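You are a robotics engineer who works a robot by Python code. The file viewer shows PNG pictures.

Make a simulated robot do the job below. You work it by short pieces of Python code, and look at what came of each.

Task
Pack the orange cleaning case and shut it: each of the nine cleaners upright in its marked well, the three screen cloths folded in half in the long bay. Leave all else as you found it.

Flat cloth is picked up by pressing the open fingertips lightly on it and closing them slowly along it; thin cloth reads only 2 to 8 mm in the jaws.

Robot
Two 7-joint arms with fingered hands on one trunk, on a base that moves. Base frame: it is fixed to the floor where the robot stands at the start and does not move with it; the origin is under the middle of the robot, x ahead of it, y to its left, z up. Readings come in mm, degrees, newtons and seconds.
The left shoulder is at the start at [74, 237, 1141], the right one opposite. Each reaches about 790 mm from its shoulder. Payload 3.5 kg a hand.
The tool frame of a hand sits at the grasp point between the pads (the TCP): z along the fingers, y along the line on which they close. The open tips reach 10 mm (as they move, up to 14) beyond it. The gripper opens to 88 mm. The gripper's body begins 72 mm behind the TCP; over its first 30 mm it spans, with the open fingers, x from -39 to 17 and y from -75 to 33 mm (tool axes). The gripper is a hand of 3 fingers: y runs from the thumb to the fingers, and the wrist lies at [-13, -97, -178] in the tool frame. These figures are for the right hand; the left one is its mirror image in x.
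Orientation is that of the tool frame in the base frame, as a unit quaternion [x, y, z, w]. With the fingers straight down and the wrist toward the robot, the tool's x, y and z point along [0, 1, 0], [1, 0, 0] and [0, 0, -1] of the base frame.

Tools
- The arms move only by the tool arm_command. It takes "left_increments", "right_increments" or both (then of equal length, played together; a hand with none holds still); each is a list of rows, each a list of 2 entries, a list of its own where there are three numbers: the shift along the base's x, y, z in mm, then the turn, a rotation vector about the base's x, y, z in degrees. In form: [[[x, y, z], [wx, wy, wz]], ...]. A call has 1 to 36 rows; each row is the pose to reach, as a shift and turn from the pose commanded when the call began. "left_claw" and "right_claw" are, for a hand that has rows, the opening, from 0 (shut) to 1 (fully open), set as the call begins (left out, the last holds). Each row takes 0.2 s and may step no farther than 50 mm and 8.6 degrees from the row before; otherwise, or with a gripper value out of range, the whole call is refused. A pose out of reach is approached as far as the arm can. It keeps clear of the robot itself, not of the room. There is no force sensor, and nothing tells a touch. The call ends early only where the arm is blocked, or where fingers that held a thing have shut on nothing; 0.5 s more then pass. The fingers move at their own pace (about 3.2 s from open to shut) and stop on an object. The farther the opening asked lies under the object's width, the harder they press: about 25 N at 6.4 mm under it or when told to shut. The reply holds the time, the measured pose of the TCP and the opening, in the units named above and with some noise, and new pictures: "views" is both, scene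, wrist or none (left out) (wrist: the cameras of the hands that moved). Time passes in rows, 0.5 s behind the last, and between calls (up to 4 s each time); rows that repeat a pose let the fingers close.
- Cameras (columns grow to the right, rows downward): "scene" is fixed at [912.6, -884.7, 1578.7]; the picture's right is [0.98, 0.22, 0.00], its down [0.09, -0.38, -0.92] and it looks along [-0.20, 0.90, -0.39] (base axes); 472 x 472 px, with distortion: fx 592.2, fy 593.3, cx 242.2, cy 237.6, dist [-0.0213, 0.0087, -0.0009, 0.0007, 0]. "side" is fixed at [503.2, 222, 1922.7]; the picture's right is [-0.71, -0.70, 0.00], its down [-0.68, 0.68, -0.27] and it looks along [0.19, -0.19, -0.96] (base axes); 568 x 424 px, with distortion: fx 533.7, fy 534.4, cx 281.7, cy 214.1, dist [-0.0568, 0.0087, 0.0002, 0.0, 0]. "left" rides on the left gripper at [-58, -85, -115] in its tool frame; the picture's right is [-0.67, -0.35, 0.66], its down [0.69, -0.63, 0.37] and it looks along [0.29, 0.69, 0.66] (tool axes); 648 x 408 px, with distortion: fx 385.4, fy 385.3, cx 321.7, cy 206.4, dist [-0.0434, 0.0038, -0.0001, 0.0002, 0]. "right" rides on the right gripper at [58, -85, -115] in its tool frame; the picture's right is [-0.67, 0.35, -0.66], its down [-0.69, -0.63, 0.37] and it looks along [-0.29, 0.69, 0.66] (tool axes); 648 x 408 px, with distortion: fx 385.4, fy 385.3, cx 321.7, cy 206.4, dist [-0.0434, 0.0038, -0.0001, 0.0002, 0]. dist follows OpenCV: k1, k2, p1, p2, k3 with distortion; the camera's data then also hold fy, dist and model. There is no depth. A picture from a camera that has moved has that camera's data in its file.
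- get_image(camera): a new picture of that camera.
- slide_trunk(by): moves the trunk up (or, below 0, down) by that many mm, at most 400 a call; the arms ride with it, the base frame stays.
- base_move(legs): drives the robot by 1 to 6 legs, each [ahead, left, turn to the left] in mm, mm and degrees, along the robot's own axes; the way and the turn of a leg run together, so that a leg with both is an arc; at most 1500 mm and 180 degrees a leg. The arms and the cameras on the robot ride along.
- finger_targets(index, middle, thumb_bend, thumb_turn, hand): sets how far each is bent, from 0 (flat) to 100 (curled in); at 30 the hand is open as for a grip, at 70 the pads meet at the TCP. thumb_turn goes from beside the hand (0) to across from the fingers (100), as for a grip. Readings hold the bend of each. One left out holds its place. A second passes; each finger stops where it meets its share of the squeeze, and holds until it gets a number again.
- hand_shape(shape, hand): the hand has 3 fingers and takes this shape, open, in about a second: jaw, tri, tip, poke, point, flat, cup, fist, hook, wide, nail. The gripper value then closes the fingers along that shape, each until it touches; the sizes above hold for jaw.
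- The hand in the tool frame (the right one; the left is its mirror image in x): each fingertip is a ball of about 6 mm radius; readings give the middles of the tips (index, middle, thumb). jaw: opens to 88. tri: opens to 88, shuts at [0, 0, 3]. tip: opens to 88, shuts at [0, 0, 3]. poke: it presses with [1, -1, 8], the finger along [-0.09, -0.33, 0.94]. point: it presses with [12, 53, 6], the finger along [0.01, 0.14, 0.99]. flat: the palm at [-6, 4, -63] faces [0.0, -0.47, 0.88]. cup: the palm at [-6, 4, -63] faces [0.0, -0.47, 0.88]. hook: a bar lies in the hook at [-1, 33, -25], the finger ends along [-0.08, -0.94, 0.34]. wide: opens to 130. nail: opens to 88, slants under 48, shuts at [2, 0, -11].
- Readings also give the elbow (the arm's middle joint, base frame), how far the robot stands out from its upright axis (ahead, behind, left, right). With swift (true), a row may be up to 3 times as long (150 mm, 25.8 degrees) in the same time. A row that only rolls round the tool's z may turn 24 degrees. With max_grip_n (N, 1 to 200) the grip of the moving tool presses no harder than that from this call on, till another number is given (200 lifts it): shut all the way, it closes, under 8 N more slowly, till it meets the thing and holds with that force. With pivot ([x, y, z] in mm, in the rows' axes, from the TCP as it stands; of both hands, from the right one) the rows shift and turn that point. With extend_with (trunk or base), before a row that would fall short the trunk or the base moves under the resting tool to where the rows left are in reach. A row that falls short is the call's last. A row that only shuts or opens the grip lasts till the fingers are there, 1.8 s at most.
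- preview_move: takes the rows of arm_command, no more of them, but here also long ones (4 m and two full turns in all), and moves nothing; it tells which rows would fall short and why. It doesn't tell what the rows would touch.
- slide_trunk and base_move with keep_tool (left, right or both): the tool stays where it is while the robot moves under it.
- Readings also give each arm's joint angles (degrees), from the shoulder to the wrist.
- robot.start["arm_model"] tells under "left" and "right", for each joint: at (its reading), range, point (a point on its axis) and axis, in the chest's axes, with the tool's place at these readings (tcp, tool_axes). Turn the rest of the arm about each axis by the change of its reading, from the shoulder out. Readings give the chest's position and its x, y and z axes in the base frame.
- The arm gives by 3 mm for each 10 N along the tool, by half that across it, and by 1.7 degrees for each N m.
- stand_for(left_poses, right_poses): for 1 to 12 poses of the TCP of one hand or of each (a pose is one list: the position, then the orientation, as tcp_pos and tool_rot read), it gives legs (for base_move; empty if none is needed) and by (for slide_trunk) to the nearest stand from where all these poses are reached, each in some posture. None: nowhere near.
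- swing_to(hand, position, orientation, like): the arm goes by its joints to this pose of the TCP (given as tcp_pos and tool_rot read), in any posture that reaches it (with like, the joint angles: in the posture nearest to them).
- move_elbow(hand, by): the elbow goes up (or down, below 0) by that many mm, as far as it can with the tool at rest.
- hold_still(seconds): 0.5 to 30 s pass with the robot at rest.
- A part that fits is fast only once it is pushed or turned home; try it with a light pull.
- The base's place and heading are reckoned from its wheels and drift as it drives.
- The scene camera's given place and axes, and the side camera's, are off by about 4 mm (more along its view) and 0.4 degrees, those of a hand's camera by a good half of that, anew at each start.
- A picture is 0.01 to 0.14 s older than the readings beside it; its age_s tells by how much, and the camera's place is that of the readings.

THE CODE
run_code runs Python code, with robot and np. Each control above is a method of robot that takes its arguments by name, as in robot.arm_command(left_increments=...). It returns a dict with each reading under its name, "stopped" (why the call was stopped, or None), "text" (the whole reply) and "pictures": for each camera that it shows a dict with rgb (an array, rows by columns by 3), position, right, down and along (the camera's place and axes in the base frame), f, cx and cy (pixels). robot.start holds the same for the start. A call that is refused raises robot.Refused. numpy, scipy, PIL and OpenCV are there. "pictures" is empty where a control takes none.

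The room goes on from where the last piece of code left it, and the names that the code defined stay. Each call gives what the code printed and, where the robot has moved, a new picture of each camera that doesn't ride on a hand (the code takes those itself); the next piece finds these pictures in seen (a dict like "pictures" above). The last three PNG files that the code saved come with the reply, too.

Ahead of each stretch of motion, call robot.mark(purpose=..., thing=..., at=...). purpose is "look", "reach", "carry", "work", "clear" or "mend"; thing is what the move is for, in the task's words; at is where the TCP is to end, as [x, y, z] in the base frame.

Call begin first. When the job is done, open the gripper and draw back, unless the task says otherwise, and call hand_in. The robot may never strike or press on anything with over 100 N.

Request:
begin()

```text
The code runs in /workdir/runs/start0.
clock: 0.0
left_tcp_pos: [451.6, 346.1, 1160.6]
left_tool_rot: [0.707, 0.707, -0.001, -0.001]
left_gripper_width: 87.8
left_shape: jaw
left_bend: [30.0, 30.0, 30.0, 97.0]
left_fingertips: [[-5.4, 49.3, 2.1], [8.7, 49.7, 3.0], [0.2, -50.2, 0.3]]
left_joint angles: [63.8, 98.4, -20.2, 115.6, 123.5, -102.7, 72.4]
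left_elbow: [149.0, 520.0, 1218.0]
right_tcp_pos: [402.2, -46.9, 1186.5]
right_tool_rot: [0.707, 0.707, -0.001, -0.001]
right_gripper_width: 87.8
right_shape: jaw
right_bend: [30.0, 30.0, 30.0, 97.0]
right_fingertips: [[4.7, 48.9, 2.1], [-9.0, 50.2, 4.0], [0.0, -49.8, 0.9]]
right_joint angles: [133.7, 58.1, -77.4, 118.7, -119.0, 107.7, -123.9]
right_elbow: [279.0, -347.0, 1353.0]
trunk travel left (down, up): [-216.0, 239.0]
robot x, y, heading: [0.4, -0.4, 0.3]
stands out: [520.0, 230.0, 590.0, 400.0]
chest position: [18.7, 1.2, 1138.2]
chest axes: [[0.9881, -0.0002, -0.1537], [0.0, 1.0, -0.0011], [0.1537, 0.0011, 0.9881]]
at 0 s; pictures: scene, side
```

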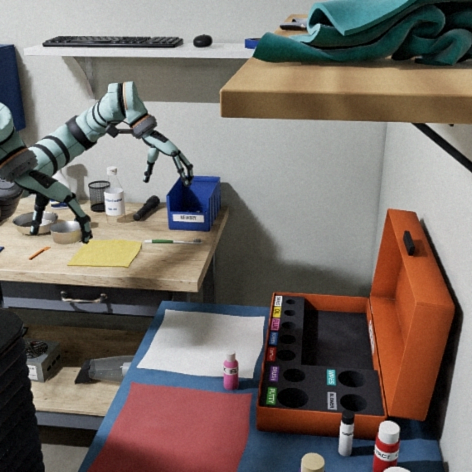

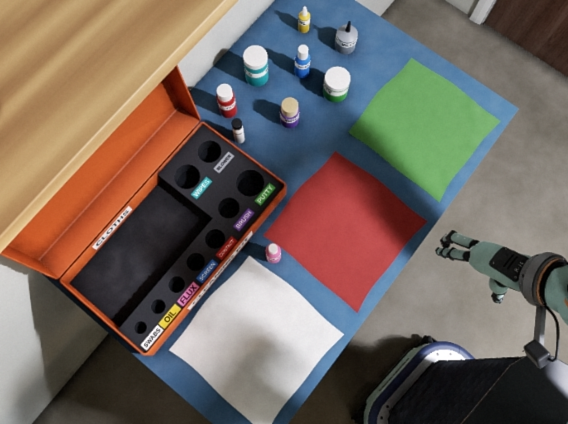

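```python
import cv2, json, os
from PIL import Image
print(robot.start.keys())
for k,v in robot.start['pictures'].items():
    print(k, {a:b for a,b in v.items() if a!='rgb'})
print(json.dumps(robot.start['arm_model'],default=str)[:3000])
def save(p,name,s=2,crop=None):
    im=p['rgb'] if isinstance(p,dict) else p
    if crop is not None:
        x0,y0,x1,y1=crop; im=im[y0:y1,x0:x1]
    im=cv2.resize(im,None,fx=s,fy=s,interpolation=cv2.INTER_CUBIC)
    Image.fromarray(im).save(name)
r=robot.get_image(camera='left'); print(r.keys()); L0=r['pictures']['left']
r=robot.get_image(camera='right'); R0=r['pictures']['right']
print({a:b for a,b in L0.items() if a!='rgb'})
save(L0,'l.png',1.5); save(R0,'r.png',1.5)
save(robot.start['pictures']['side'],'side.png',2.5)
```

```text
dict_keys(['stopped', 'text', 'clock', 'left_tcp_pos', 'left_tool_rot', 'left_gripper_width', 'left_shape', 'left_bend', 'left_fingertips', 'left_joint angles', 'left_elbow', 'right_tcp_pos', 'right_tool_rot', 'right_gripper_width', 'right_shape', 'right_bend', 'right_fingertips', 'right_joint angles', 'right_elbow', 'trunk travel left (down, up)', 'robot x, y, heading', 'stands out', 'chest position', 'chest axes', 'pictures', 'arm_model'])
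scene {'position': array([ 912.6, -884.7, 1578.7]), 'right': array([0.9751, 0.2219, 0.    ]), 'down': array([ 0.0874, -0.3842, -0.9191]), 'along': array([-0.204 ,  0.8962, -0.394 ]), 'f': 592.2, 'cx': 242.2, 'cy': 237.6, 'fy': 593.3, 'dist': array([-0.0213,  0.0087, -0.0009,  0.0007,  0.    ]), 'model': 'radial', 'age_s': 0.046}
right {'position': array([ 317.4,   11.2, 1301.4]), 'right': array([ 0.3514, -0.6701,  0.6539]), 'down': array([-0.6301, -0.6858, -0.3642]), 'along': array([ 0.6925, -0.2841, -0.6632]), 'f': 385.4, 'cx': 321.7, 'cy': 206.4, 'fy': 385.3, 'dist': array([-0.0434,  0.0038, -0.0001,  0.0002,  0.    ]), 'model': 'radial', 'age_s': 0.038}
left {'position': array([ 366.5,  287.7, 1276.1]), 'right': array([-0.3496, -0.6699, -0.655 ]), 'down': array([-0.631 ,  0.6852, -0.3639]), 'along': array([ 0.6926,  0.2861, -0.6622]), 'f': 385.4, 'cx': 321.7, 'cy': 206.4, 'fy': 385.3, 'dist': array([-0.0434,  0.0038, -0.0001,  0.0002,  0.    ]), 'model': 'radial', 'age_s': 0.037}
side {'position': array([ 503.2,  222. , 1922.7]), 'right': array([-0.7108, -0.7033,  0.    ]), 'down': array([-0.6776,  0.6848, -0.268 ]), 'along': array([ 0.1885, -0.1905, -0.9634]), 'f': 533.7, 'cx': 281.7, 'cy': 214.1, 'fy': 534.4, 'dist': array([-0.0568,  0.0087,  0.0002,  0.    ,  0.    ]), 'model': 'radial', 'age_s': 0.031}
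{"left": {"at": [63.83, 98.39, -20.24, 115.55, 123.47, -102.68, 72.41], "range": [[-66.0, 170.0], [-23.0, 147.0], [-147.0, 147.0], [2.0, 144.0], [-164.0, 164.0], [-164.0, 164.0], [-172.0, 172.0]], "point": [[36.8, 171.8, 1.0], [54.6, 235.9, 11.8], [66.9, 323.0, 32.5], [116.5, 518.7, 99.4], [182.9, 481.6, 157.8], [297.6, 356.0, 251.9], [337.1, 356.0, 213.7]], "axis": [[0.0009, -0.955, -0.2965], [0.4388, -0.2661, 0.8583], [-0.1365, -0.9638, -0.229], [0.6816, 0.0764, -0.7277], [-0.5897, 0.6461, -0.4845], [-0.9334, -0.2618, -0.2454], [-0.7183, -0.0015, 0.6957]], "slides": [false, false, false, false, false, false, false], "tcp": [420.8, 343.6, 91.3], "tool_axes": [[-0.0006, 1.0, 0.0016], [0.9879, 0.0003, 0.155], [0.155, 0.0016, -0.9879]]}, "right": {"at": [133.74, 58.13, -77.36, 118.68, -118.99, 107.67, -123.95], "range": [[-66.0, 170.0], [-23.0, 147.0], [-147.0, 147.0], [2.0, 144.0], [-164.0, 164.0], [-164.0, 164.0], [-172.0, 172.0]], "point": [[36.8, -174.2, 0.7], [51.1, -231.7, 32.8], [100.3, -274.4, 95.5], [223.9, -348.5, 252.0], [242.9, -256.8, 272.8], [244.9, -62.4, 269.0], [284.4, -62.3, 230.7]], "axis": [[-0.0006, -0.9557, 0.2945], [0.6933, -0.2127, -0.6886], [0.5439, -0.4723, 0.6936], [-0.78, 0.0203, 0.6255], [0.0105, 0.9998, -0.0193], [-0.1413, 0.4851, -0.863], [0.7178, 0.0016, -0.6962]], "slides": [false, false, false, false, false, false, false], "tcp": [368.1, -49.4, 108.3], "tool_axes": [[-0.0005, 1.0, 0.0018], [0.988, 0.0002, 0.1543], [0.1543, 0.0019, -0.988]]}}
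dict_keys(['stopped', 'text', 'taken', 'pictures'])
{'position': array([ 366.5,  287.7, 1276.1]), 'right': array([-0.3496, -0.6699, -0.655 ]), 'down': array([-0.631 ,  0.6852, -0.3639]), 'along': array([ 0.6926,  0.2861, -0.6622]), 'f': 385.4, 'cx': 321.7, 'cy': 206.4, 'fy': 385.3, 'dist': array([-0.0434,  0.0038, -0.0001,  0.0002,  0.    ]), 'model': 'radial', 'age_s': 0.037}
at 0 s; pictures: l.png, r.png, side.png
```

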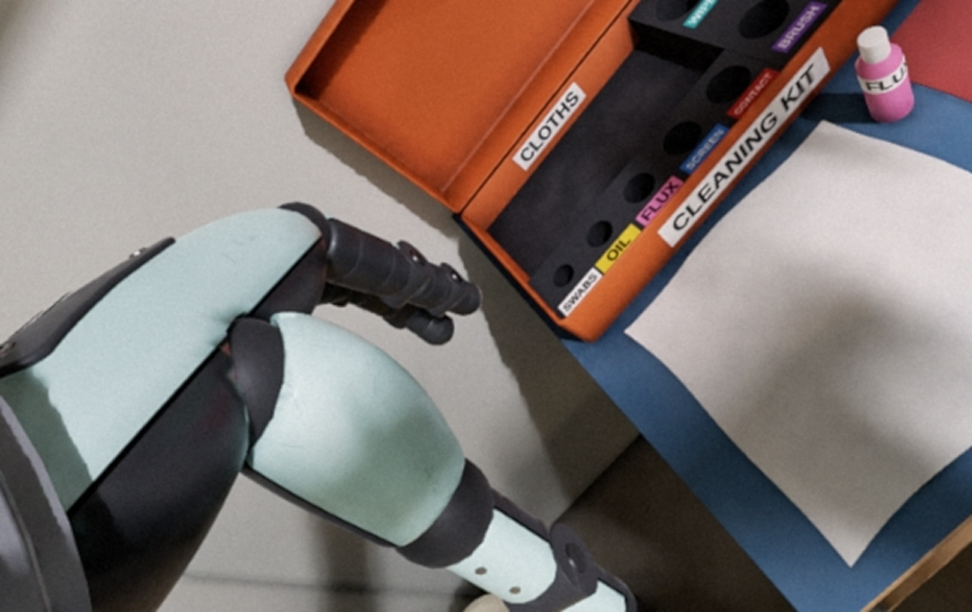

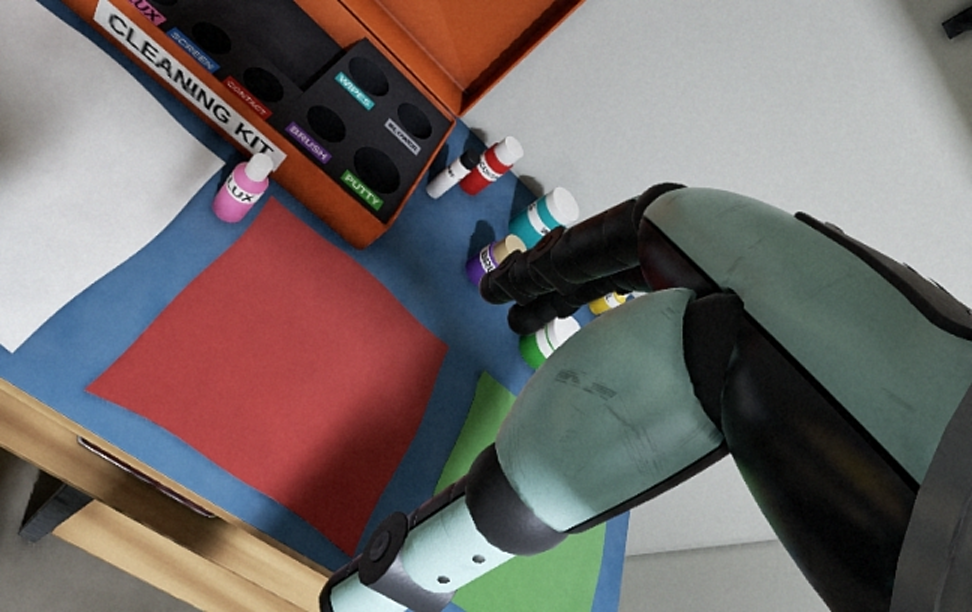

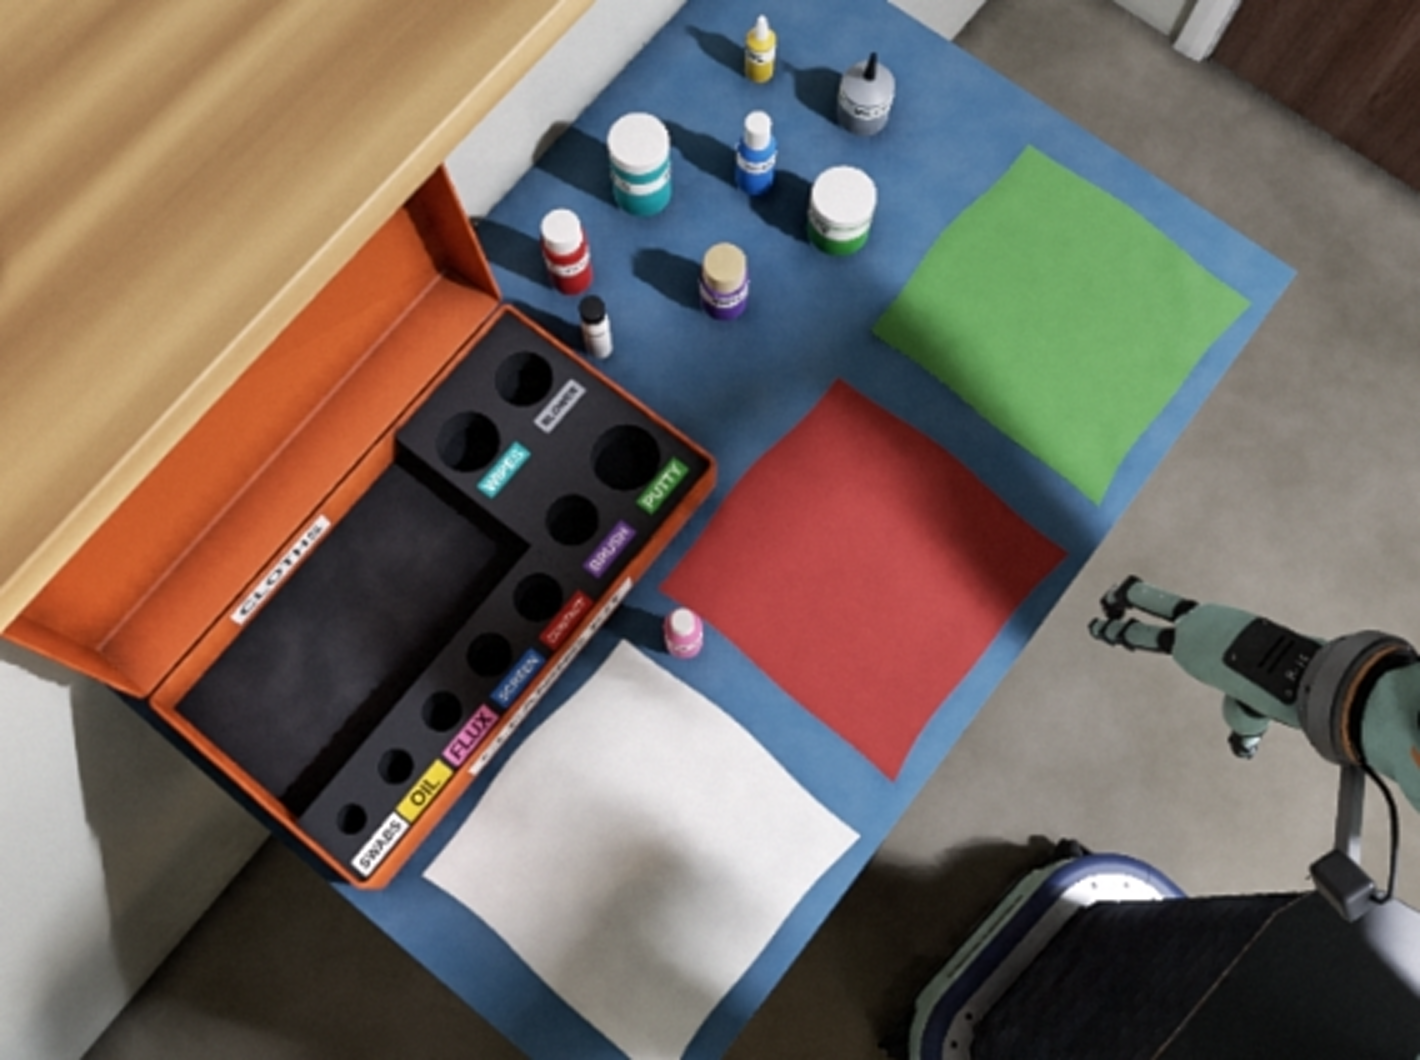

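```python
def grab(cam,n=6):
    ps=[robot.get_image(camera=cam)['pictures'][cam] for _ in range(n)]
    p=dict(ps[-1]); p['rgb']=np.mean([q['rgb'].astype(float) for q in ps],0).round().astype(np.uint8)
    for k in ['position','right','down','along']:
        p[k]=np.mean([q[k] for q in ps],0)
    return p
def K(p): return np.array([[p['f'],0,p['cx']],[0,p.get('fy',p['f']),p['cy']],[0,0,1]])
def Rm(p): return np.array([p['right'],p['down'],p['along']])
def ray(p,uv):
    x=cv2.undistortPoints(np.array([[uv]],float),K(p),np.array(p['dist'],float))[0,0]
    d=Rm(p).T@np.array([x[0],x[1],1.]); return np.array(p['position'],float),d/np.linalg.norm(d)
def onz(p,uv,z):
    o,d=ray(p,uv); return o+d*(z-o[2])/d[2]
def proj(p,X):
    X=np.atleast_2d(np.array(X,float)); c=(X-p['position'])@Rm(p).T
    uv,_=cv2.projectPoints(c,np.zeros(3),np.zeros(3),K(p),np.array(p['dist'],float)); return uv[:,0]
def tri(*obs):
    A=np.zeros((3,3));b=np.zeros(3);rs=[]
    for p,uv in obs:
        o,d=ray(p,uv);M=np.eye(3)-np.outer(d,d);A+=M;b+=M@o;rs.append((o,M))
    X=np.linalg.solve(A,b); return X.round(1),[round(float(np.linalg.norm(M@(X-o))),1) for o,M in rs]
def zoom(p,name,crop,s=5,gamma=1.0,pts=None,step=20):
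    x0,y0,x1,y1=crop
    im=p['rgb'][y0:y1,x0:x1].astype(float)/255
    im=(im**gamma*255).astype(np.uint8)
    im=cv2.resize(im,None,fx=s,fy=s,interpolation=cv2.INTER_CUBIC).copy()
    for u in range((x0//step+1)*step,x1,step):
        X=int((u-x0+.5)*s); cv2.line(im,(X,0),(X,8),(255,255,0),1); cv2.putText(im,str(u),(X-12,20),0,0.4,(255,255,0),1)
    for v in range((y0//step+1)*step,y1,step):
        Y=int((v-y0+.5)*s); cv2.line(im,(0,Y),(8,Y),(255,255,0),1); cv2.putText(im,str(v),(10,Y+4),0,0.4,(255,255,0),1)
    if pts is not None:
        for u,v in pts:
            cv2.circle(im,(int(round((u-x0+.5)*s)),int(round((v-y0+.5)*s))),2,(0,255,0),-1)
    Image.fromarray(im).save(name)
SC0=grab('scene',10);SD0=grab('side',10);L0=grab('left',10);R0=grab('right',10)
zoom(SC0,'a.png',(200,190,472,472),4,0.7)
zoom(SD0,'b.png',(200,0,380,150),7,0.8)
zoom(SD0,'c.png',(40,100,300,370),4,0.6)
```

```text
at 0 s; pictures: a.png, b.png, c.png
```

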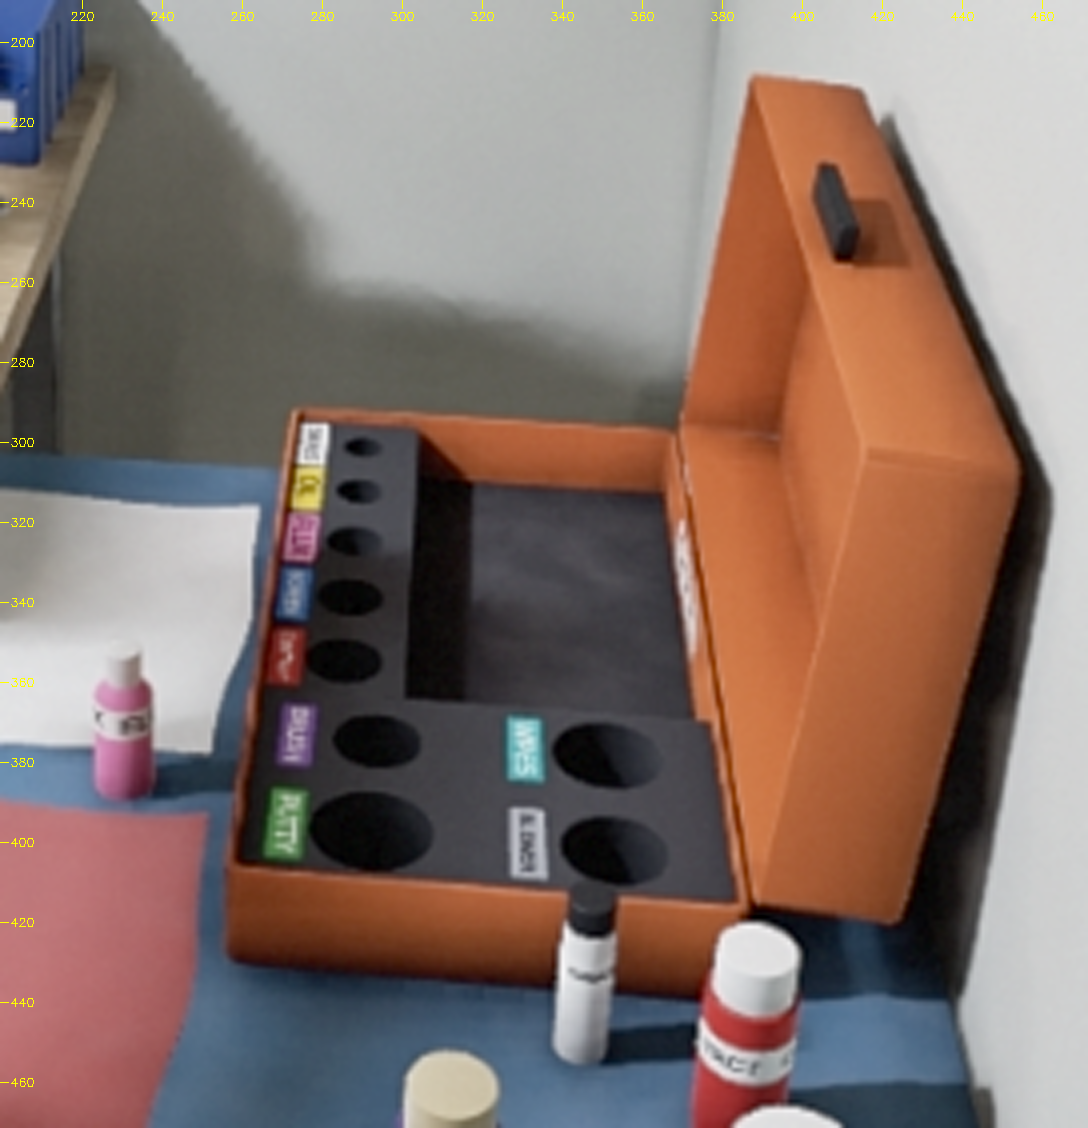

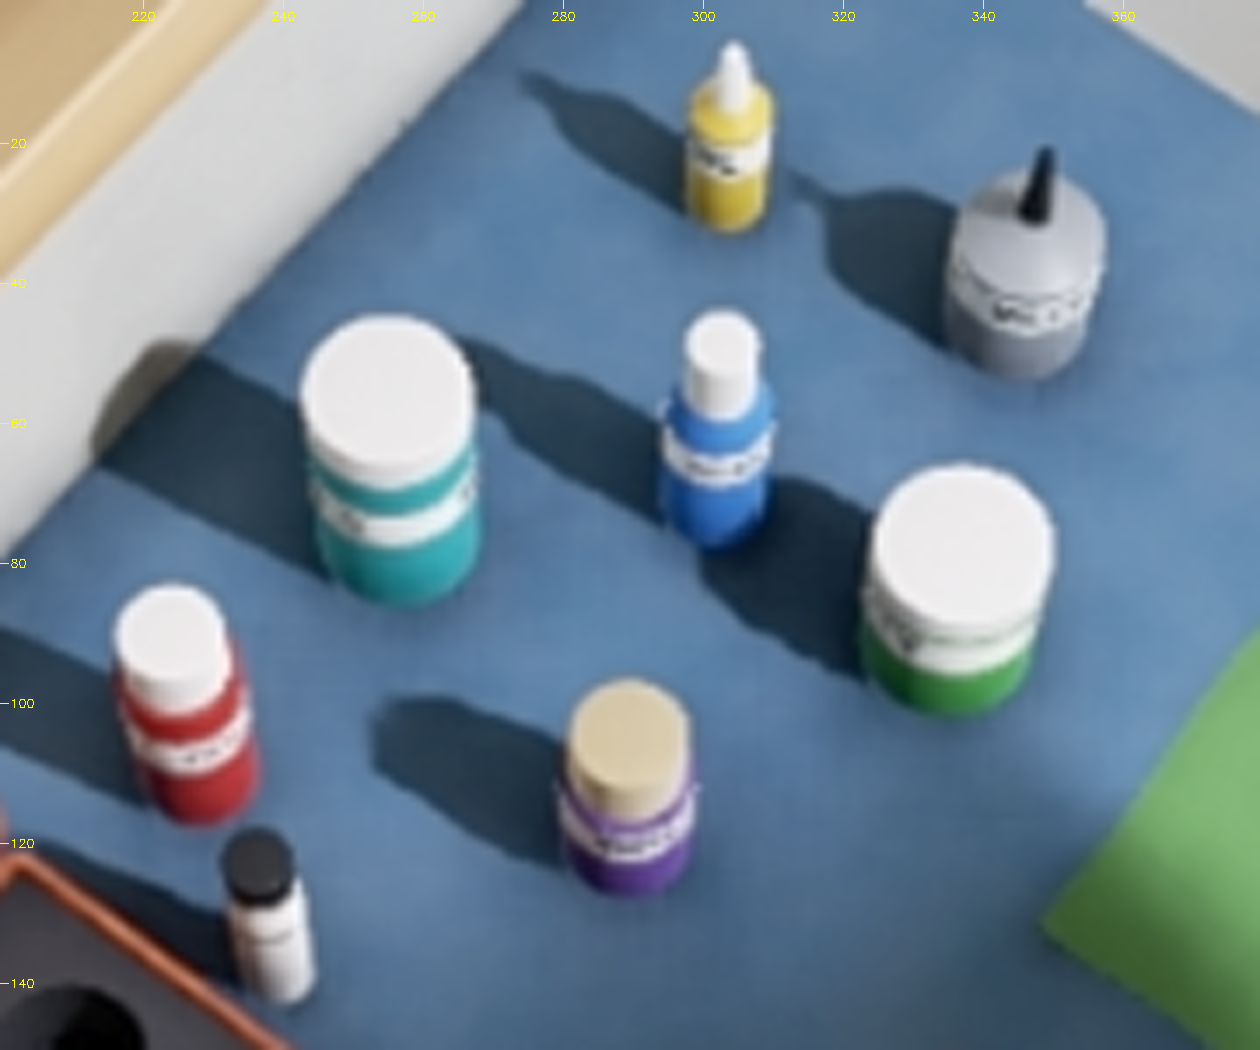

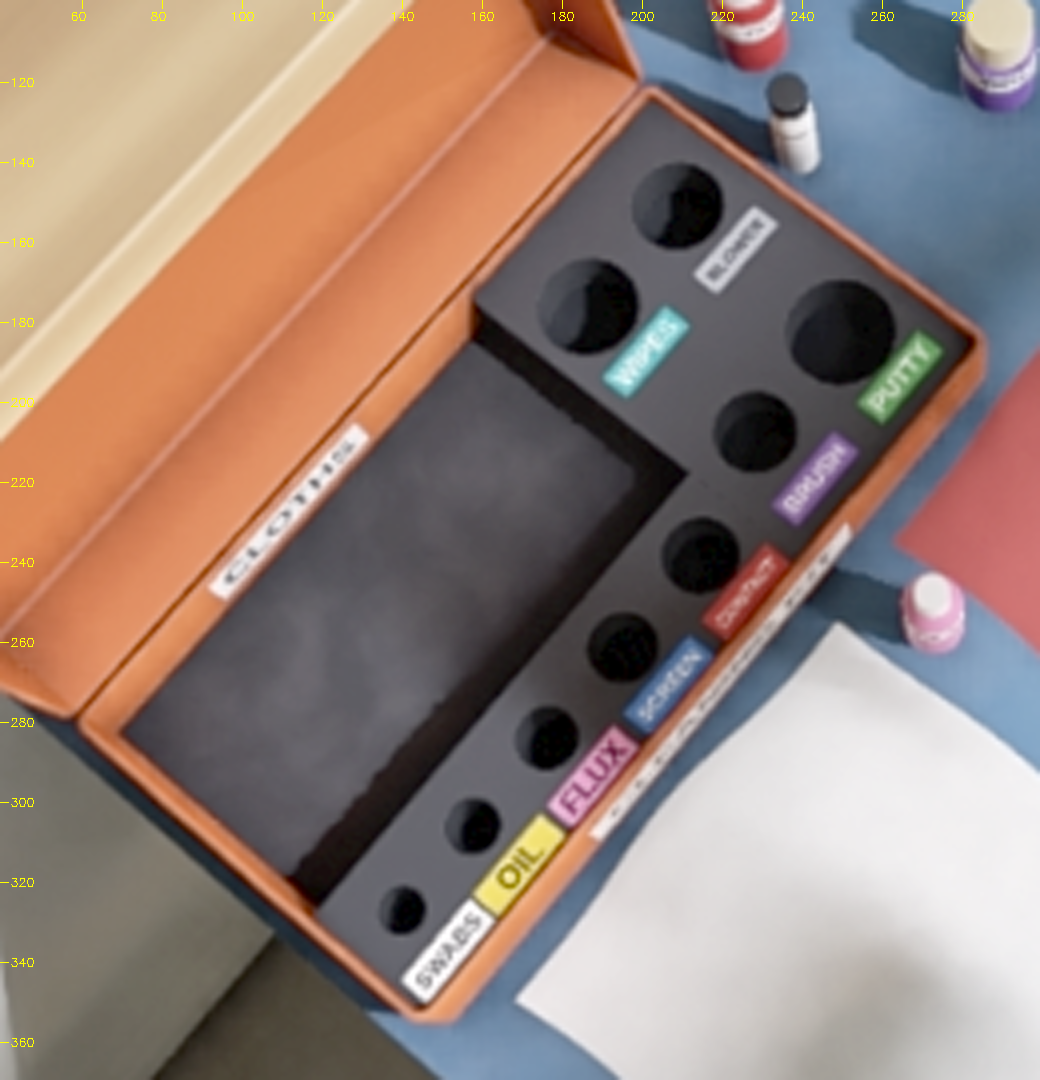

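```python
zoom(L0,'a.png',(280,0,648,260),3,0.6)
zoom(R0,'b.png',(40,0,440,280),3,0.6)
zoom(SC0,'c.png',(60,280,330,472),4,0.9)
```

```text
at 0 s; pictures: a.png, b.png, c.png
```

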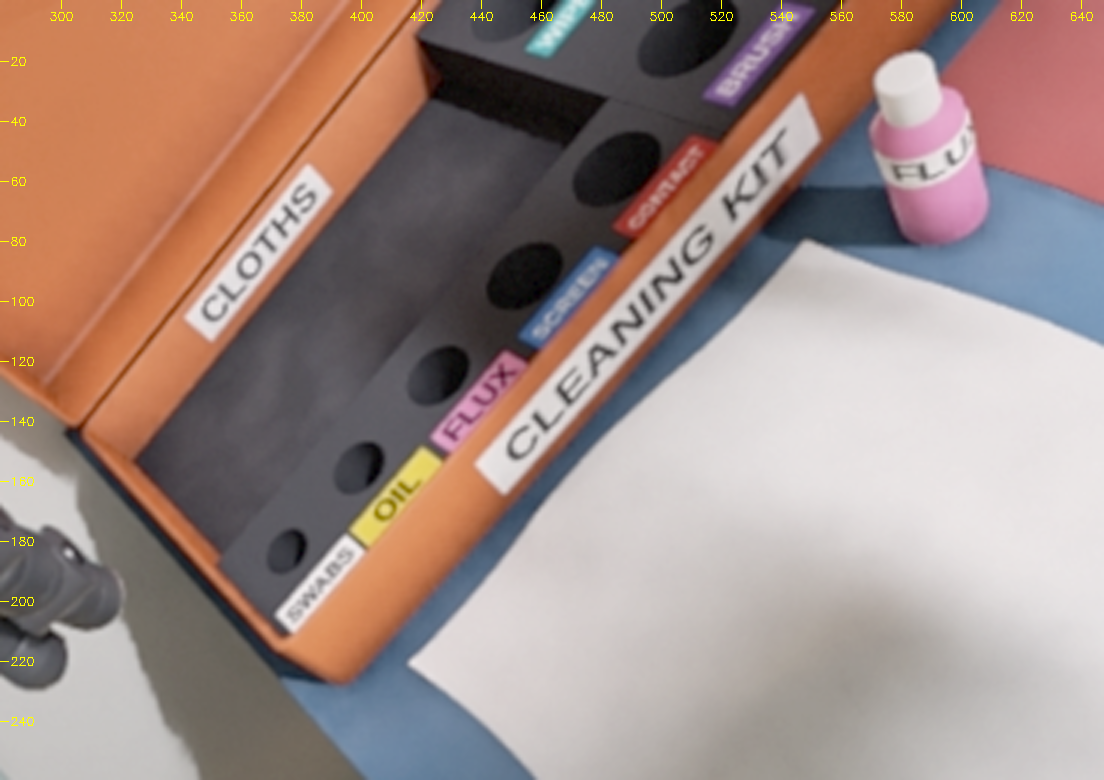

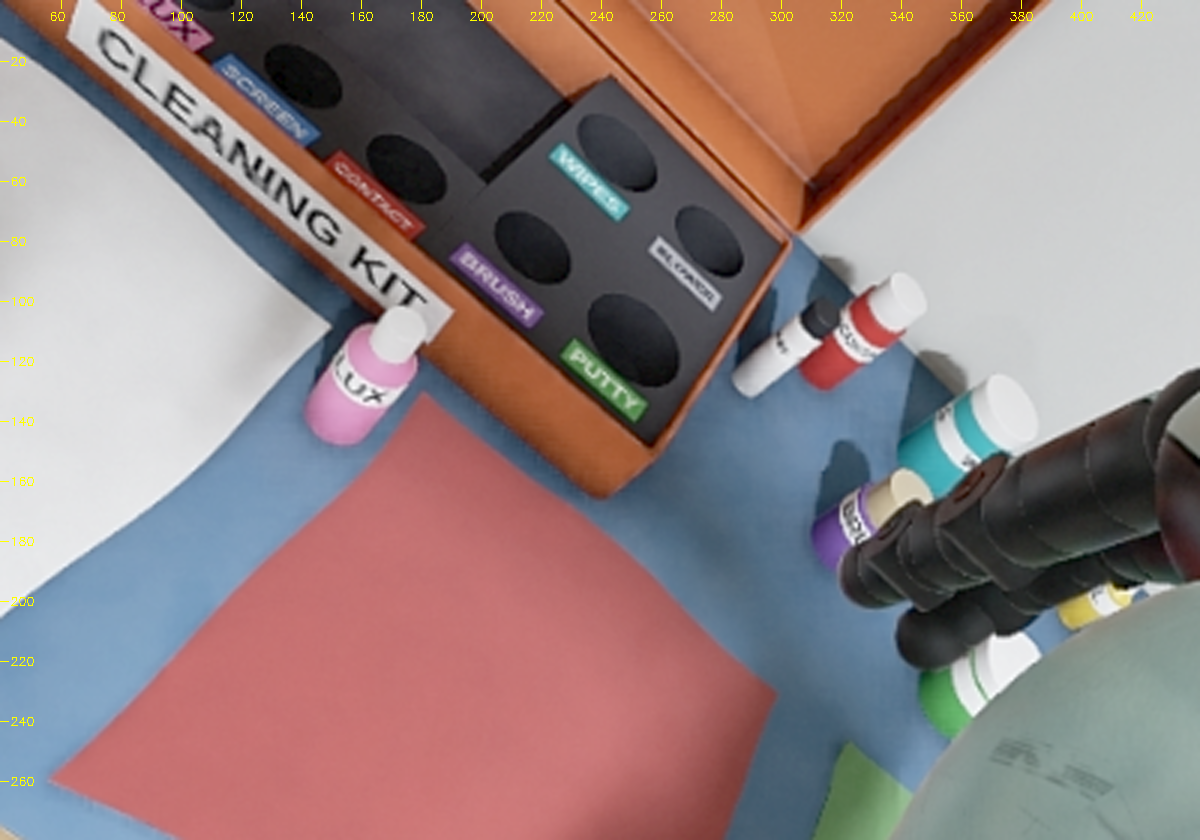

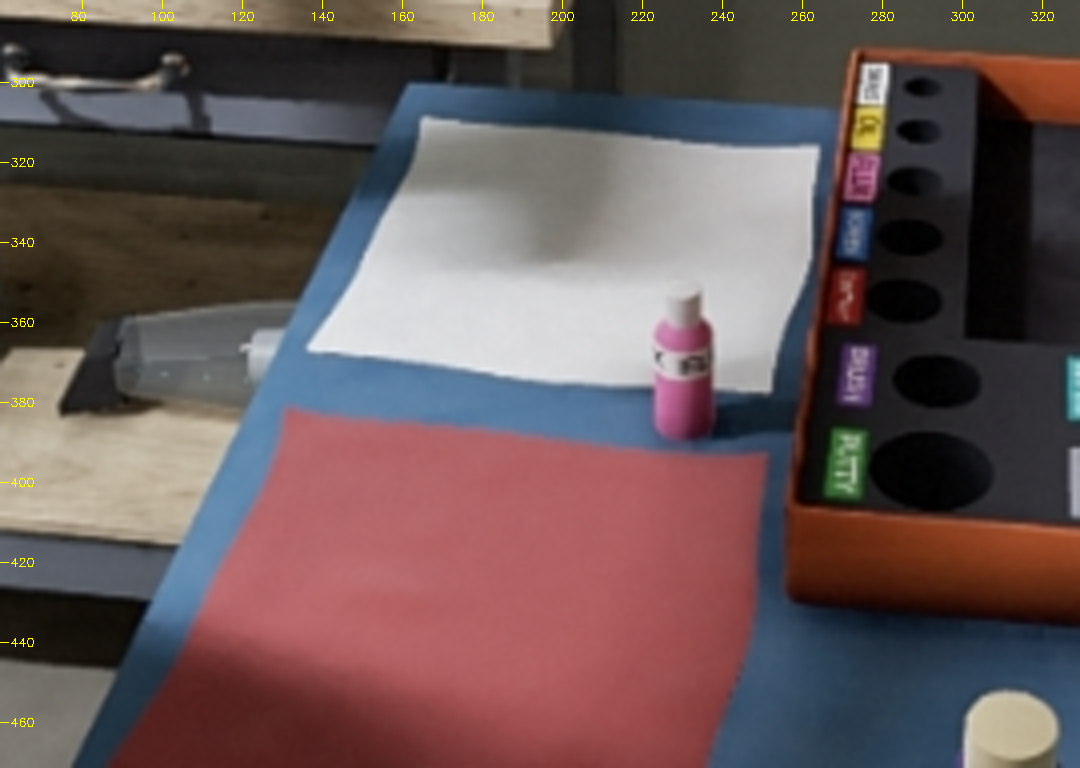

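```python
from scipy.optimize import least_squares
from scipy.spatial.transform import Rotation as Rot
def Z(x0,y0,s): return lambda X,Y:(x0+X/s-.5,y0+Y/s-.5)
a=Z(200,190,4);c=Z(60,280,4);sc=Z(40,100,4);sb=Z(200,0,7);la=Z(280,0,3);rb=Z(40,0,3);sf=Z(0,0,2.5);lf=Z(0,0,1.5)
obs={
'w_swabs':dict(scene=a(362,447),side=sc(403,909),L=la(286,551)),
'w_oil':dict(scene=a(359,491),side=sc(473,826),L=la(359,467)),
'w_flux':dict(scene=a(354,541),side=sc(547,738),L=la(438,375)),
'w_screen':dict(scene=a(350,597),side=sc(623,648),L=la(524,275),R=rb(303,76)),
'w_contact':dict(scene=a(344,661),side=sc(701,555),L=la(617,168),R=rb(407,169)),
'w_brush':dict(scene=a(377,741),side=sc(755,431),R=rb(533,247)),
'w_putty':dict(scene=a(371,831),side=sc(841,331),R=rb(633,340)),
'w_wipes':dict(scene=a(608,755),side=sc(588,306),R=rb(617,152)),
'w_blower':dict(scene=a(614,850),side=sc(678,206),R=rb(709,241)),
't_flux':dict(scene=a(124,652),side=sc(932,591),L=la(904,70),R=rb(404,323)),
't_swabs':dict(scene=a(592,893),side=sb(258,860),R=rb(824,314)),
't_contact':dict(scene=a(757,948),side=sb(171,636),R=rb(906,295)),
't_brush':dict(scene=a(451,1076),side=sb(630,733)),
't_wipes':dict(side=sb(388,391),R=rb(1011,410)),
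'foamc':dict(scene=a(406,697),side=sc(689,472),L=la(608,97),R=rb(487,181)),
'white_FL':dict(scene=c(819,146),side=sc(516,1000),L=la(408,663)),
'white_FR':dict(scene=c(771,393),side=sc(838,622),L=la(806,239),R=rb(332,326)),
'white_NL':dict(scene=c(421,117),L=lf(851,567)),
'white_NR':dict(scene=c(307,351),side=sf(860,836),R=lf(12,352)),
'red_FL':dict(scene=c(767,454),side=sc(895,541),R=rb(424,392)),
'red_NL':dict(scene=c(286,408),side=sf(895,781),R=rb(49,779)),
'red_FR':dict(side=sf(839,377),R=rb(777,693)),
'green_FL':dict(side=sb(1042,923),R=rb(848,741)),
}
cams=dict(scene=SC0,side=SD0,L=L0,R=R0)
def adj(p,d):
    q=dict(p); R=Rot.from_rotvec(np.radians(d[3:6])).as_matrix()
    q['position']=p['position']+d[:3]
    for k in ['right','down','along']: q[k]=R@p[k]
    return q
names=list(obs); X0=np.array([tri(*[(cams[k],v) for k,v in obs[n].items()])[0] for n in names])
for n in names: print(n,tri(*[(cams[k],v) for k,v in obs[n].items()]))
cn=list(cams)
def res(x):
    d=x[:24].reshape(4,6); X=x[24:].reshape(-1,3); r=[]
    cs={k:adj(cams[k],d[i]) for i,k in enumerate(cn)}
    for i,n in enumerate(names):
        for k,v in obs[n].items(): r+=list((proj(cs[k],X[i])[0]-v)/0.4)
    for i,k in enumerate(cn):
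        s=(3,0.3) if i<2 else (1.7,0.18)
        r+=list(d[i,:3]/s[0])+list(d[i,3:]/s[1])
    zc=[X[i,2] for i,n in enumerate(names) if n[:3] in('whi','red','gre')]; r+=list((np.array(zc)-np.mean(zc))/0.7)
    zc=[X[i,2] for i,n in enumerate(names) if n[:2]=='w_']; r+=list((np.array(zc)-np.mean(zc))/0.5)
    return np.array(r)
s=least_squares(res,np.r_[np.zeros(24),X0.ravel()],loss='soft_l1')
D=s.x[:24].reshape(4,6);print(D.round(2),np.sqrt(np.mean(s.fun**2)))
P=dict(zip(names,s.x[24:].reshape(-1,3)))
for n in names: print(n,P[n].round(1))
C={k:adj(cams[k],D[i]) for i,k in enumerate(cn)}
```

```text
w_swabs (array([745.5, 370.6, 870.1]), [0.5, 1.8, 1.7])
w_oil (array([751.4, 319.2, 869.5]), [0.6, 1.4, 1.2])
w_flux (array([757.3, 264.2, 869.3]), [0.1, 1.4, 1.4])
w_screen (array([763.5, 207.4, 869.2]), [0.6, 1.9, 0.7, 1.6])
w_contact (array([770.1, 147.3, 868.8]), [0.4, 2.2, 0.8, 1.7])
w_brush (array([797.2,  82.5, 869.1]), [0.4, 1.9, 2.1])
w_putty (array([804.5,  13.6, 868.3]), [0.3, 2.3, 2.3])
w_wipes (array([909.1,  97. , 868.2]), [0.2, 2.0, 2.1])
w_blower (array([916.3,  25.1, 868.3]), [0.5, 1.8, 1.9])
t_flux (array([668.4,  82.9, 902.3]), [0.9, 2.4, 1.0, 2.8])
t_swabs (array([908.3, -51.7, 902.6]), [0.8, 2.7, 2.6])
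t_contact (array([976.7, -82.6, 912.2]), [0.5, 1.9, 1.8])
t_brush (array([ 861.6, -164.4,  896.9]), [0.5, 0.5])
t_wipes (array([ 995.2, -191.1,  904. ]), [1.4, 1.4])
foamc (array([806.1, 122. , 869.5]), [0.5, 2.5, 1.0, 1.9])
white_FL (array([682.9, 366.5, 823. ]), [0.9, 1.9, 1.4])
white_FR (array([705.5, 118. , 821. ]), [0.5, 2.3, 1.0, 1.5])
white_NL (array([430.7, 346.1, 822.4]), [0.4, 0.4])
white_NR (array([453.7,  97.3, 821.9]), [1.4, 2.4, 2.2])
red_FL (array([714.3,  66.3, 822.7]), [0.5, 2.1, 2.2])
red_NL (array([463.2,  46. , 823.6]), [1.3, 3.1, 2.9])
red_FR (array([ 738.1, -181.8,  819.2]), [2.3, 2.3])
green_FL (array([ 747.9, -235.5,  821.3]), [2.2, 2.2])
[[ 0.58  0.53  2.42 -0.07  0.03  0.03]
 [-0.19  0.72 -1.55  0.14 -0.04 -0.18]
 [-0.3   0.42 -0.22 -0.05 -0.02 -0.06]
 [ 0.17 -0.91  0.05 -0.07 -0.06  0.02]] 0.4262216101340411
w_swabs [745.8 371.9 869.5]
w_oil [751.4 320.1 869.4]
w_flux [757.3 265.2 869.4]
w_screen [763.6 207.7 869.4]
w_contact [770.  147.7 869.3]
w_brush [797.2  83.2 869.4]
w_putty [804.1  14.3 869.2]
w_wipes [908.8  97.5 869.1]
w_blower [916.   25.6 869.2]
t_flux [668.   83.6 903.4]
t_swabs [907.9 -51.  903.3]
t_contact [976.2 -81.9 913. ]
t_brush [ 861.  -161.9  895.7]
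t_wipes [ 992.4 -189.5  906.5]
foamc [805.9 122.5 869.9]
white_FL [683.  367.6 822.9]
white_FR [705.3 118.4 821.8]
white_NL [430.2 345.9 822.8]
white_NR [453.7  98.  822.3]
red_FL [714.4  67.1 822.9]
red_NL [463.2  47.3 822.9]
red_FR [ 736.1 -179.6  822.6]
green_FL [ 746.8 -233.7  822.9]
at 0 s; pictures: none, as the robot has not moved
```

```python
S=C['side'];SC=C['scene'];Lc=C['L'];Rc=C['R']
ZT=821.5
for n,uv in dict(green_FR=sf(1030,144),green_NR=sf(1251,303),green_NL=sf(1100,506),red_NR=sf(1068,552),tableNR=sf(1297,272),tableEdge=sf(725,1055),tabR=sf(888,0),tabFar=sf(690,0),tabFar2=sf(485,215),tabL=sf(335,882),tabL2=sf(570,1058)).items():
    print(n,onz(S,uv,822.7).round(1))
print('tabNL',onz(SC,c(408,83),ZT))
# case
print('rim NR',tri((SC,a(228,866)),(S,sc(983,338)),(Rc,rb(655,451))))
print('rim NL',tri((SC,a(292,409)),(S,sc(420,1017)),(Lc,la(280,645))))
print('rim FR',tri((SC,a(747,905)),(S,sc(650,86)),(Rc,rb(790,238))))
print('rim FL',tri((SC,a(678,429)),(S,sc(77,722)),(Lc,la(82,431))))
print('bay floor FL',tri((SC,a(663,492)),(S,sc(121,735)),(Lc,la(135,460))))
print('bay floor FR',tri((S,sc(472,338)),(Lc,la(433,97))))
print('foam NL', tri((SC,a(418,431)),(S,sc(316,912)),(Lc,la(218,563))))
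print('foam FR', tri((SC,a(711,722)),(S,sc(474,296)),(Lc,la(419,39)),(Rc,rb(611,77))))
print('lid top L',tri((SC,a(752,76)),(Lc,lf(285,80))))
print('lid top R',tri((SC,a(866,448)),(Rc,lf(585,0))))
zoom(SC0,'a.png',(200,0,472,220),4,0.8)
zoom(SD0,'b.png',(0,0,260,300),4,0.8)
zoom(L0,'c.png',(160,0,400,200),4,0.8)
```

```text
green_FR [ 768.4 -477.7  822.7]
green_NR [ 518.9 -495.9  822.7]
green_NL [ 494.2 -250.6  822.7]
red_NR [ 487.5 -199.7  822.7]
tableNR [ 507.7 -551.   822.7]
tableEdge [414.5 294.6 822.7]
tabR [ 970.5 -502.1  822.7]
tabFar [1107.5 -366.9  822.7]
tabFar2 [1077.9  -68.9  822.7]
tabL [728.8 421.3 822.7]
tabL2 [498.7 380.9 822.7]
tabNL [406.04021456 388.99243978 821.5       ]
rim NR (array([746.7, -33.2, 876.9]), [1.9, 0.7, 1.2])
rim NL (array([699. , 398.1, 877.7]), [1.8, 1.5, 0.6])
rim FR (array([975.1,  -8.5, 875.6]), [0.5, 1.4, 1.4])
rim FL (array([930.5, 426. , 874.8]), [2.0, 1.4, 0.7])
bay floor FL (array([925.5, 421.3, 833.2]), [1.2, 1.1, 0.6])
bay floor FR (array([955.2, 149.3, 831.1]), [0.1, 0.1])
foam NL (array([775.4, 403.5, 867.7]), [0.2, 0.8, 0.7])
foam FR (array([957.2, 136.2, 866.9]), [1.6, 0.9, 2.3, 1.2])
lid top L (array([ 954.7,  419.7, 1113.9]), [3.6, 3.6])
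lid top R (array([ 998.1,   -3.8, 1096.4]), [10.5, 10.5])
at 0 s; pictures: a.png, b.png, c.png
```

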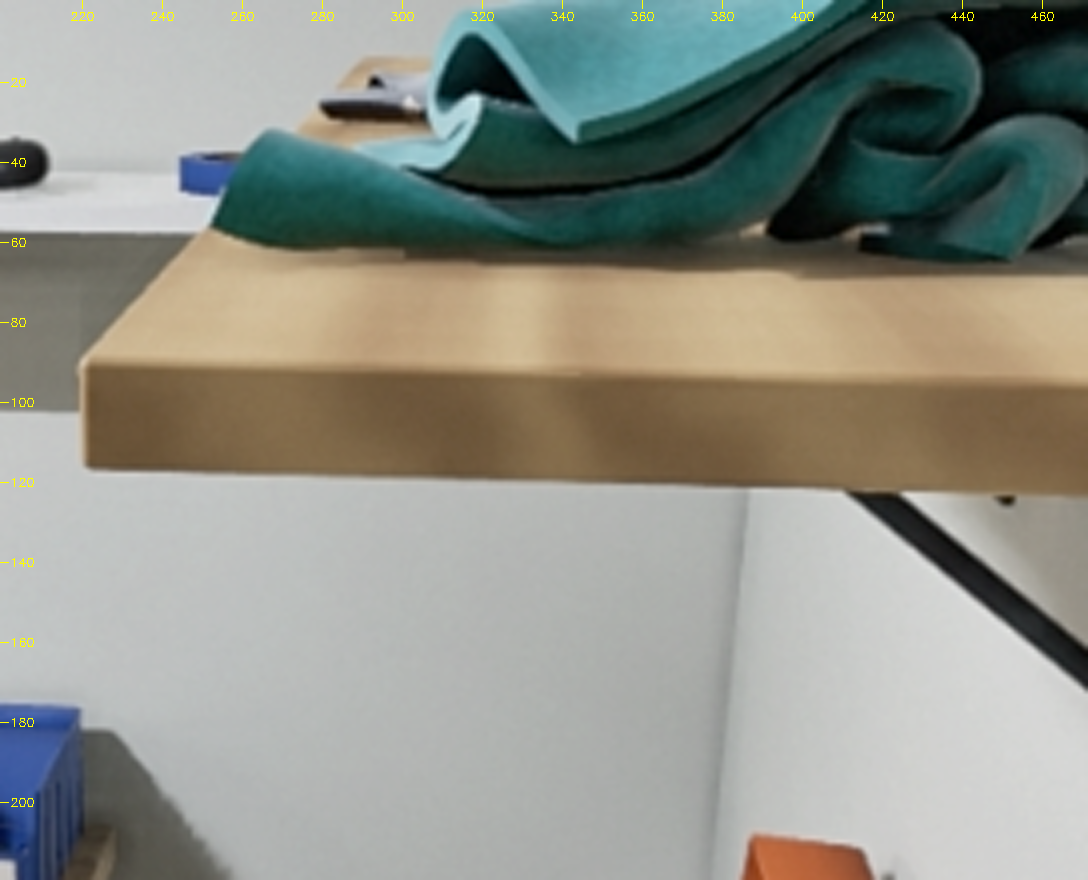

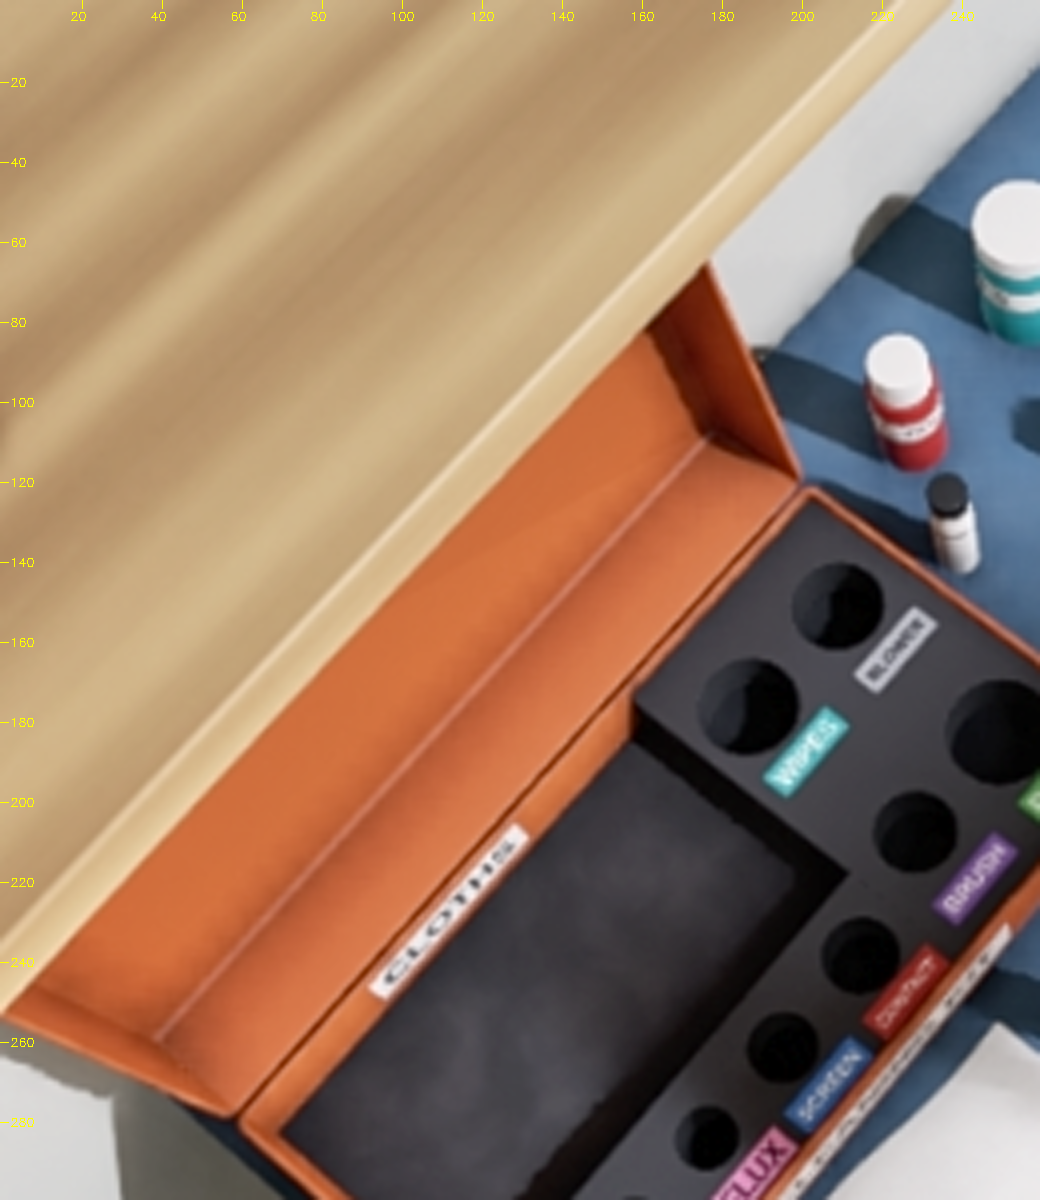

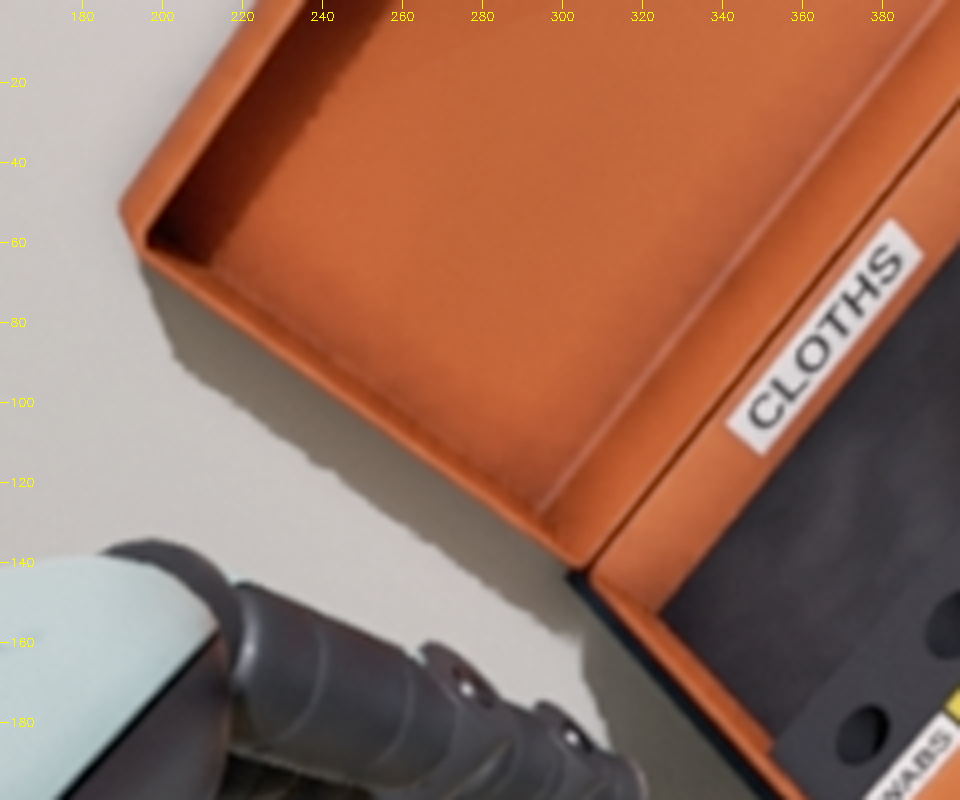

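```python
TH=np.radians(6.05); U=np.array([np.cos(TH),np.sin(TH),0]);V=np.array([-np.sin(TH),np.cos(TH),0]);O=np.array([745.,-33,0]);EZ=np.array([0,0,1.])
def cf(X): X=np.array(X,float)-O; return np.array([X@U,X@V,X[2]]).round(1)
def wf(u,v,z): return O+U*u+V*v+EZ*z
def onplane(p,uv,n,pt):
    o,d=ray(p,uv); return o+d*((pt-o)@n)/(d@n)
z4=Z(0,0,4);za=Z(200,0,4)
o,d1=ray(S,z4(0,965));_,d2=ray(S,z4(895,0));n=np.cross(d1,d2)
for uv in [za(83,362),za(213,228),za(360,62)]: print('shelf top',onplane(SC,uv,n,o).round(0))
o,d1=ray(S,z4(0,1018));_,d2=ray(S,z4(950,0));n=np.cross(d1,d2)
print('shelf bottom',onplane(SC,za(88,467),n,o).round(0))
for k in P: print(k,cf(P[k]))
# lid right side plane v=0
for nm,uv in dict(topfront=a(866,448),topback=a(1018,466),botback=a(902,922),botfront=a(750,906),caseNRbot=a(228,958),caseNRtop=a(228,866)).items(): print(nm,cf(onplane(SC,uv,V,O)))
for nm,uv in dict(topfront=a(752,76),topback=a(864,90),botfront=a(682,420)).items(): print('L',nm,cf(onplane(SC,uv,V,wf(0,436,0))))
print(cf(onplane(Lc,Z(160,0,4)(118,208),V,wf(0,436,0))))
print('wall', cf(onz(S,sf(690,0),ZT)),cf(onz(S,sf(485,215),ZT)))
zoom(SC0,'a.png',(380,200,460,320),9,0.7,step=10)
```

```text
shelf top [ 825. -556. 1526.]
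shelf top [ 804. -366. 1523.]
shelf top [ 703.  513. 1516.]
shelf bottom [ 820. -533. 1506.]
w_swabs [ 43.5 402.5 869.5]
w_oil [ 43.6 350.5 869.4]
w_flux [ 43.6 295.3 869.4]
w_screen [ 43.9 237.4 869.4]
w_contact [ 43.9 177.  869.3]
w_brush [ 64.1 110.  869.4]
w_putty [ 63.8  40.8 869.2]
w_wipes [176.7 112.5 869.1]
w_blower [176.2  40.2 869.2]
t_flux [-64.3 124.  903.4]
t_swabs [160.1 -35.  903.3]
t_contact [224.8 -73.  913. ]
t_brush [ 101.8 -140.4  895.7]
t_wipes [ 229.5 -181.7  906.5]
foamc [ 77.  148.2 869.9]
white_FL [-19.4 404.9 822.9]
white_FR [-23.5 154.8 821.8]
white_NL [-273.1  410.   822.8]
white_NR [-275.9  161.   822.3]
red_FL [-19.8 102.8 822.9]
red_NL [-271.8  109.5  822.9]
red_FR [ -24.3 -144.9  822.6]
green_FL [ -19.4 -199.8  822.9]
topfront [ 256.9    0.  1108.9]
topback [ 317.2   -0.  1104.5]
botback [299.6  -0.  872.5]
botfront [233.2   0.  875. ]
caseNRbot [ 5.000e-01 -0.000e+00  8.222e+02]
caseNRtop [ 1.000e-01 -0.000e+00  8.752e+02]
L topfront [ 256.8  436.  1107.3]
L topback [ 320.1  436.  1101.6]
L botfront [236.1 436.  883. ]
[ 326.3  436.  1100.7]
wall [ 325.9 -371.   821.5] [327.9 -71.2 821.5]
at 0 s; pictures: a.png
```

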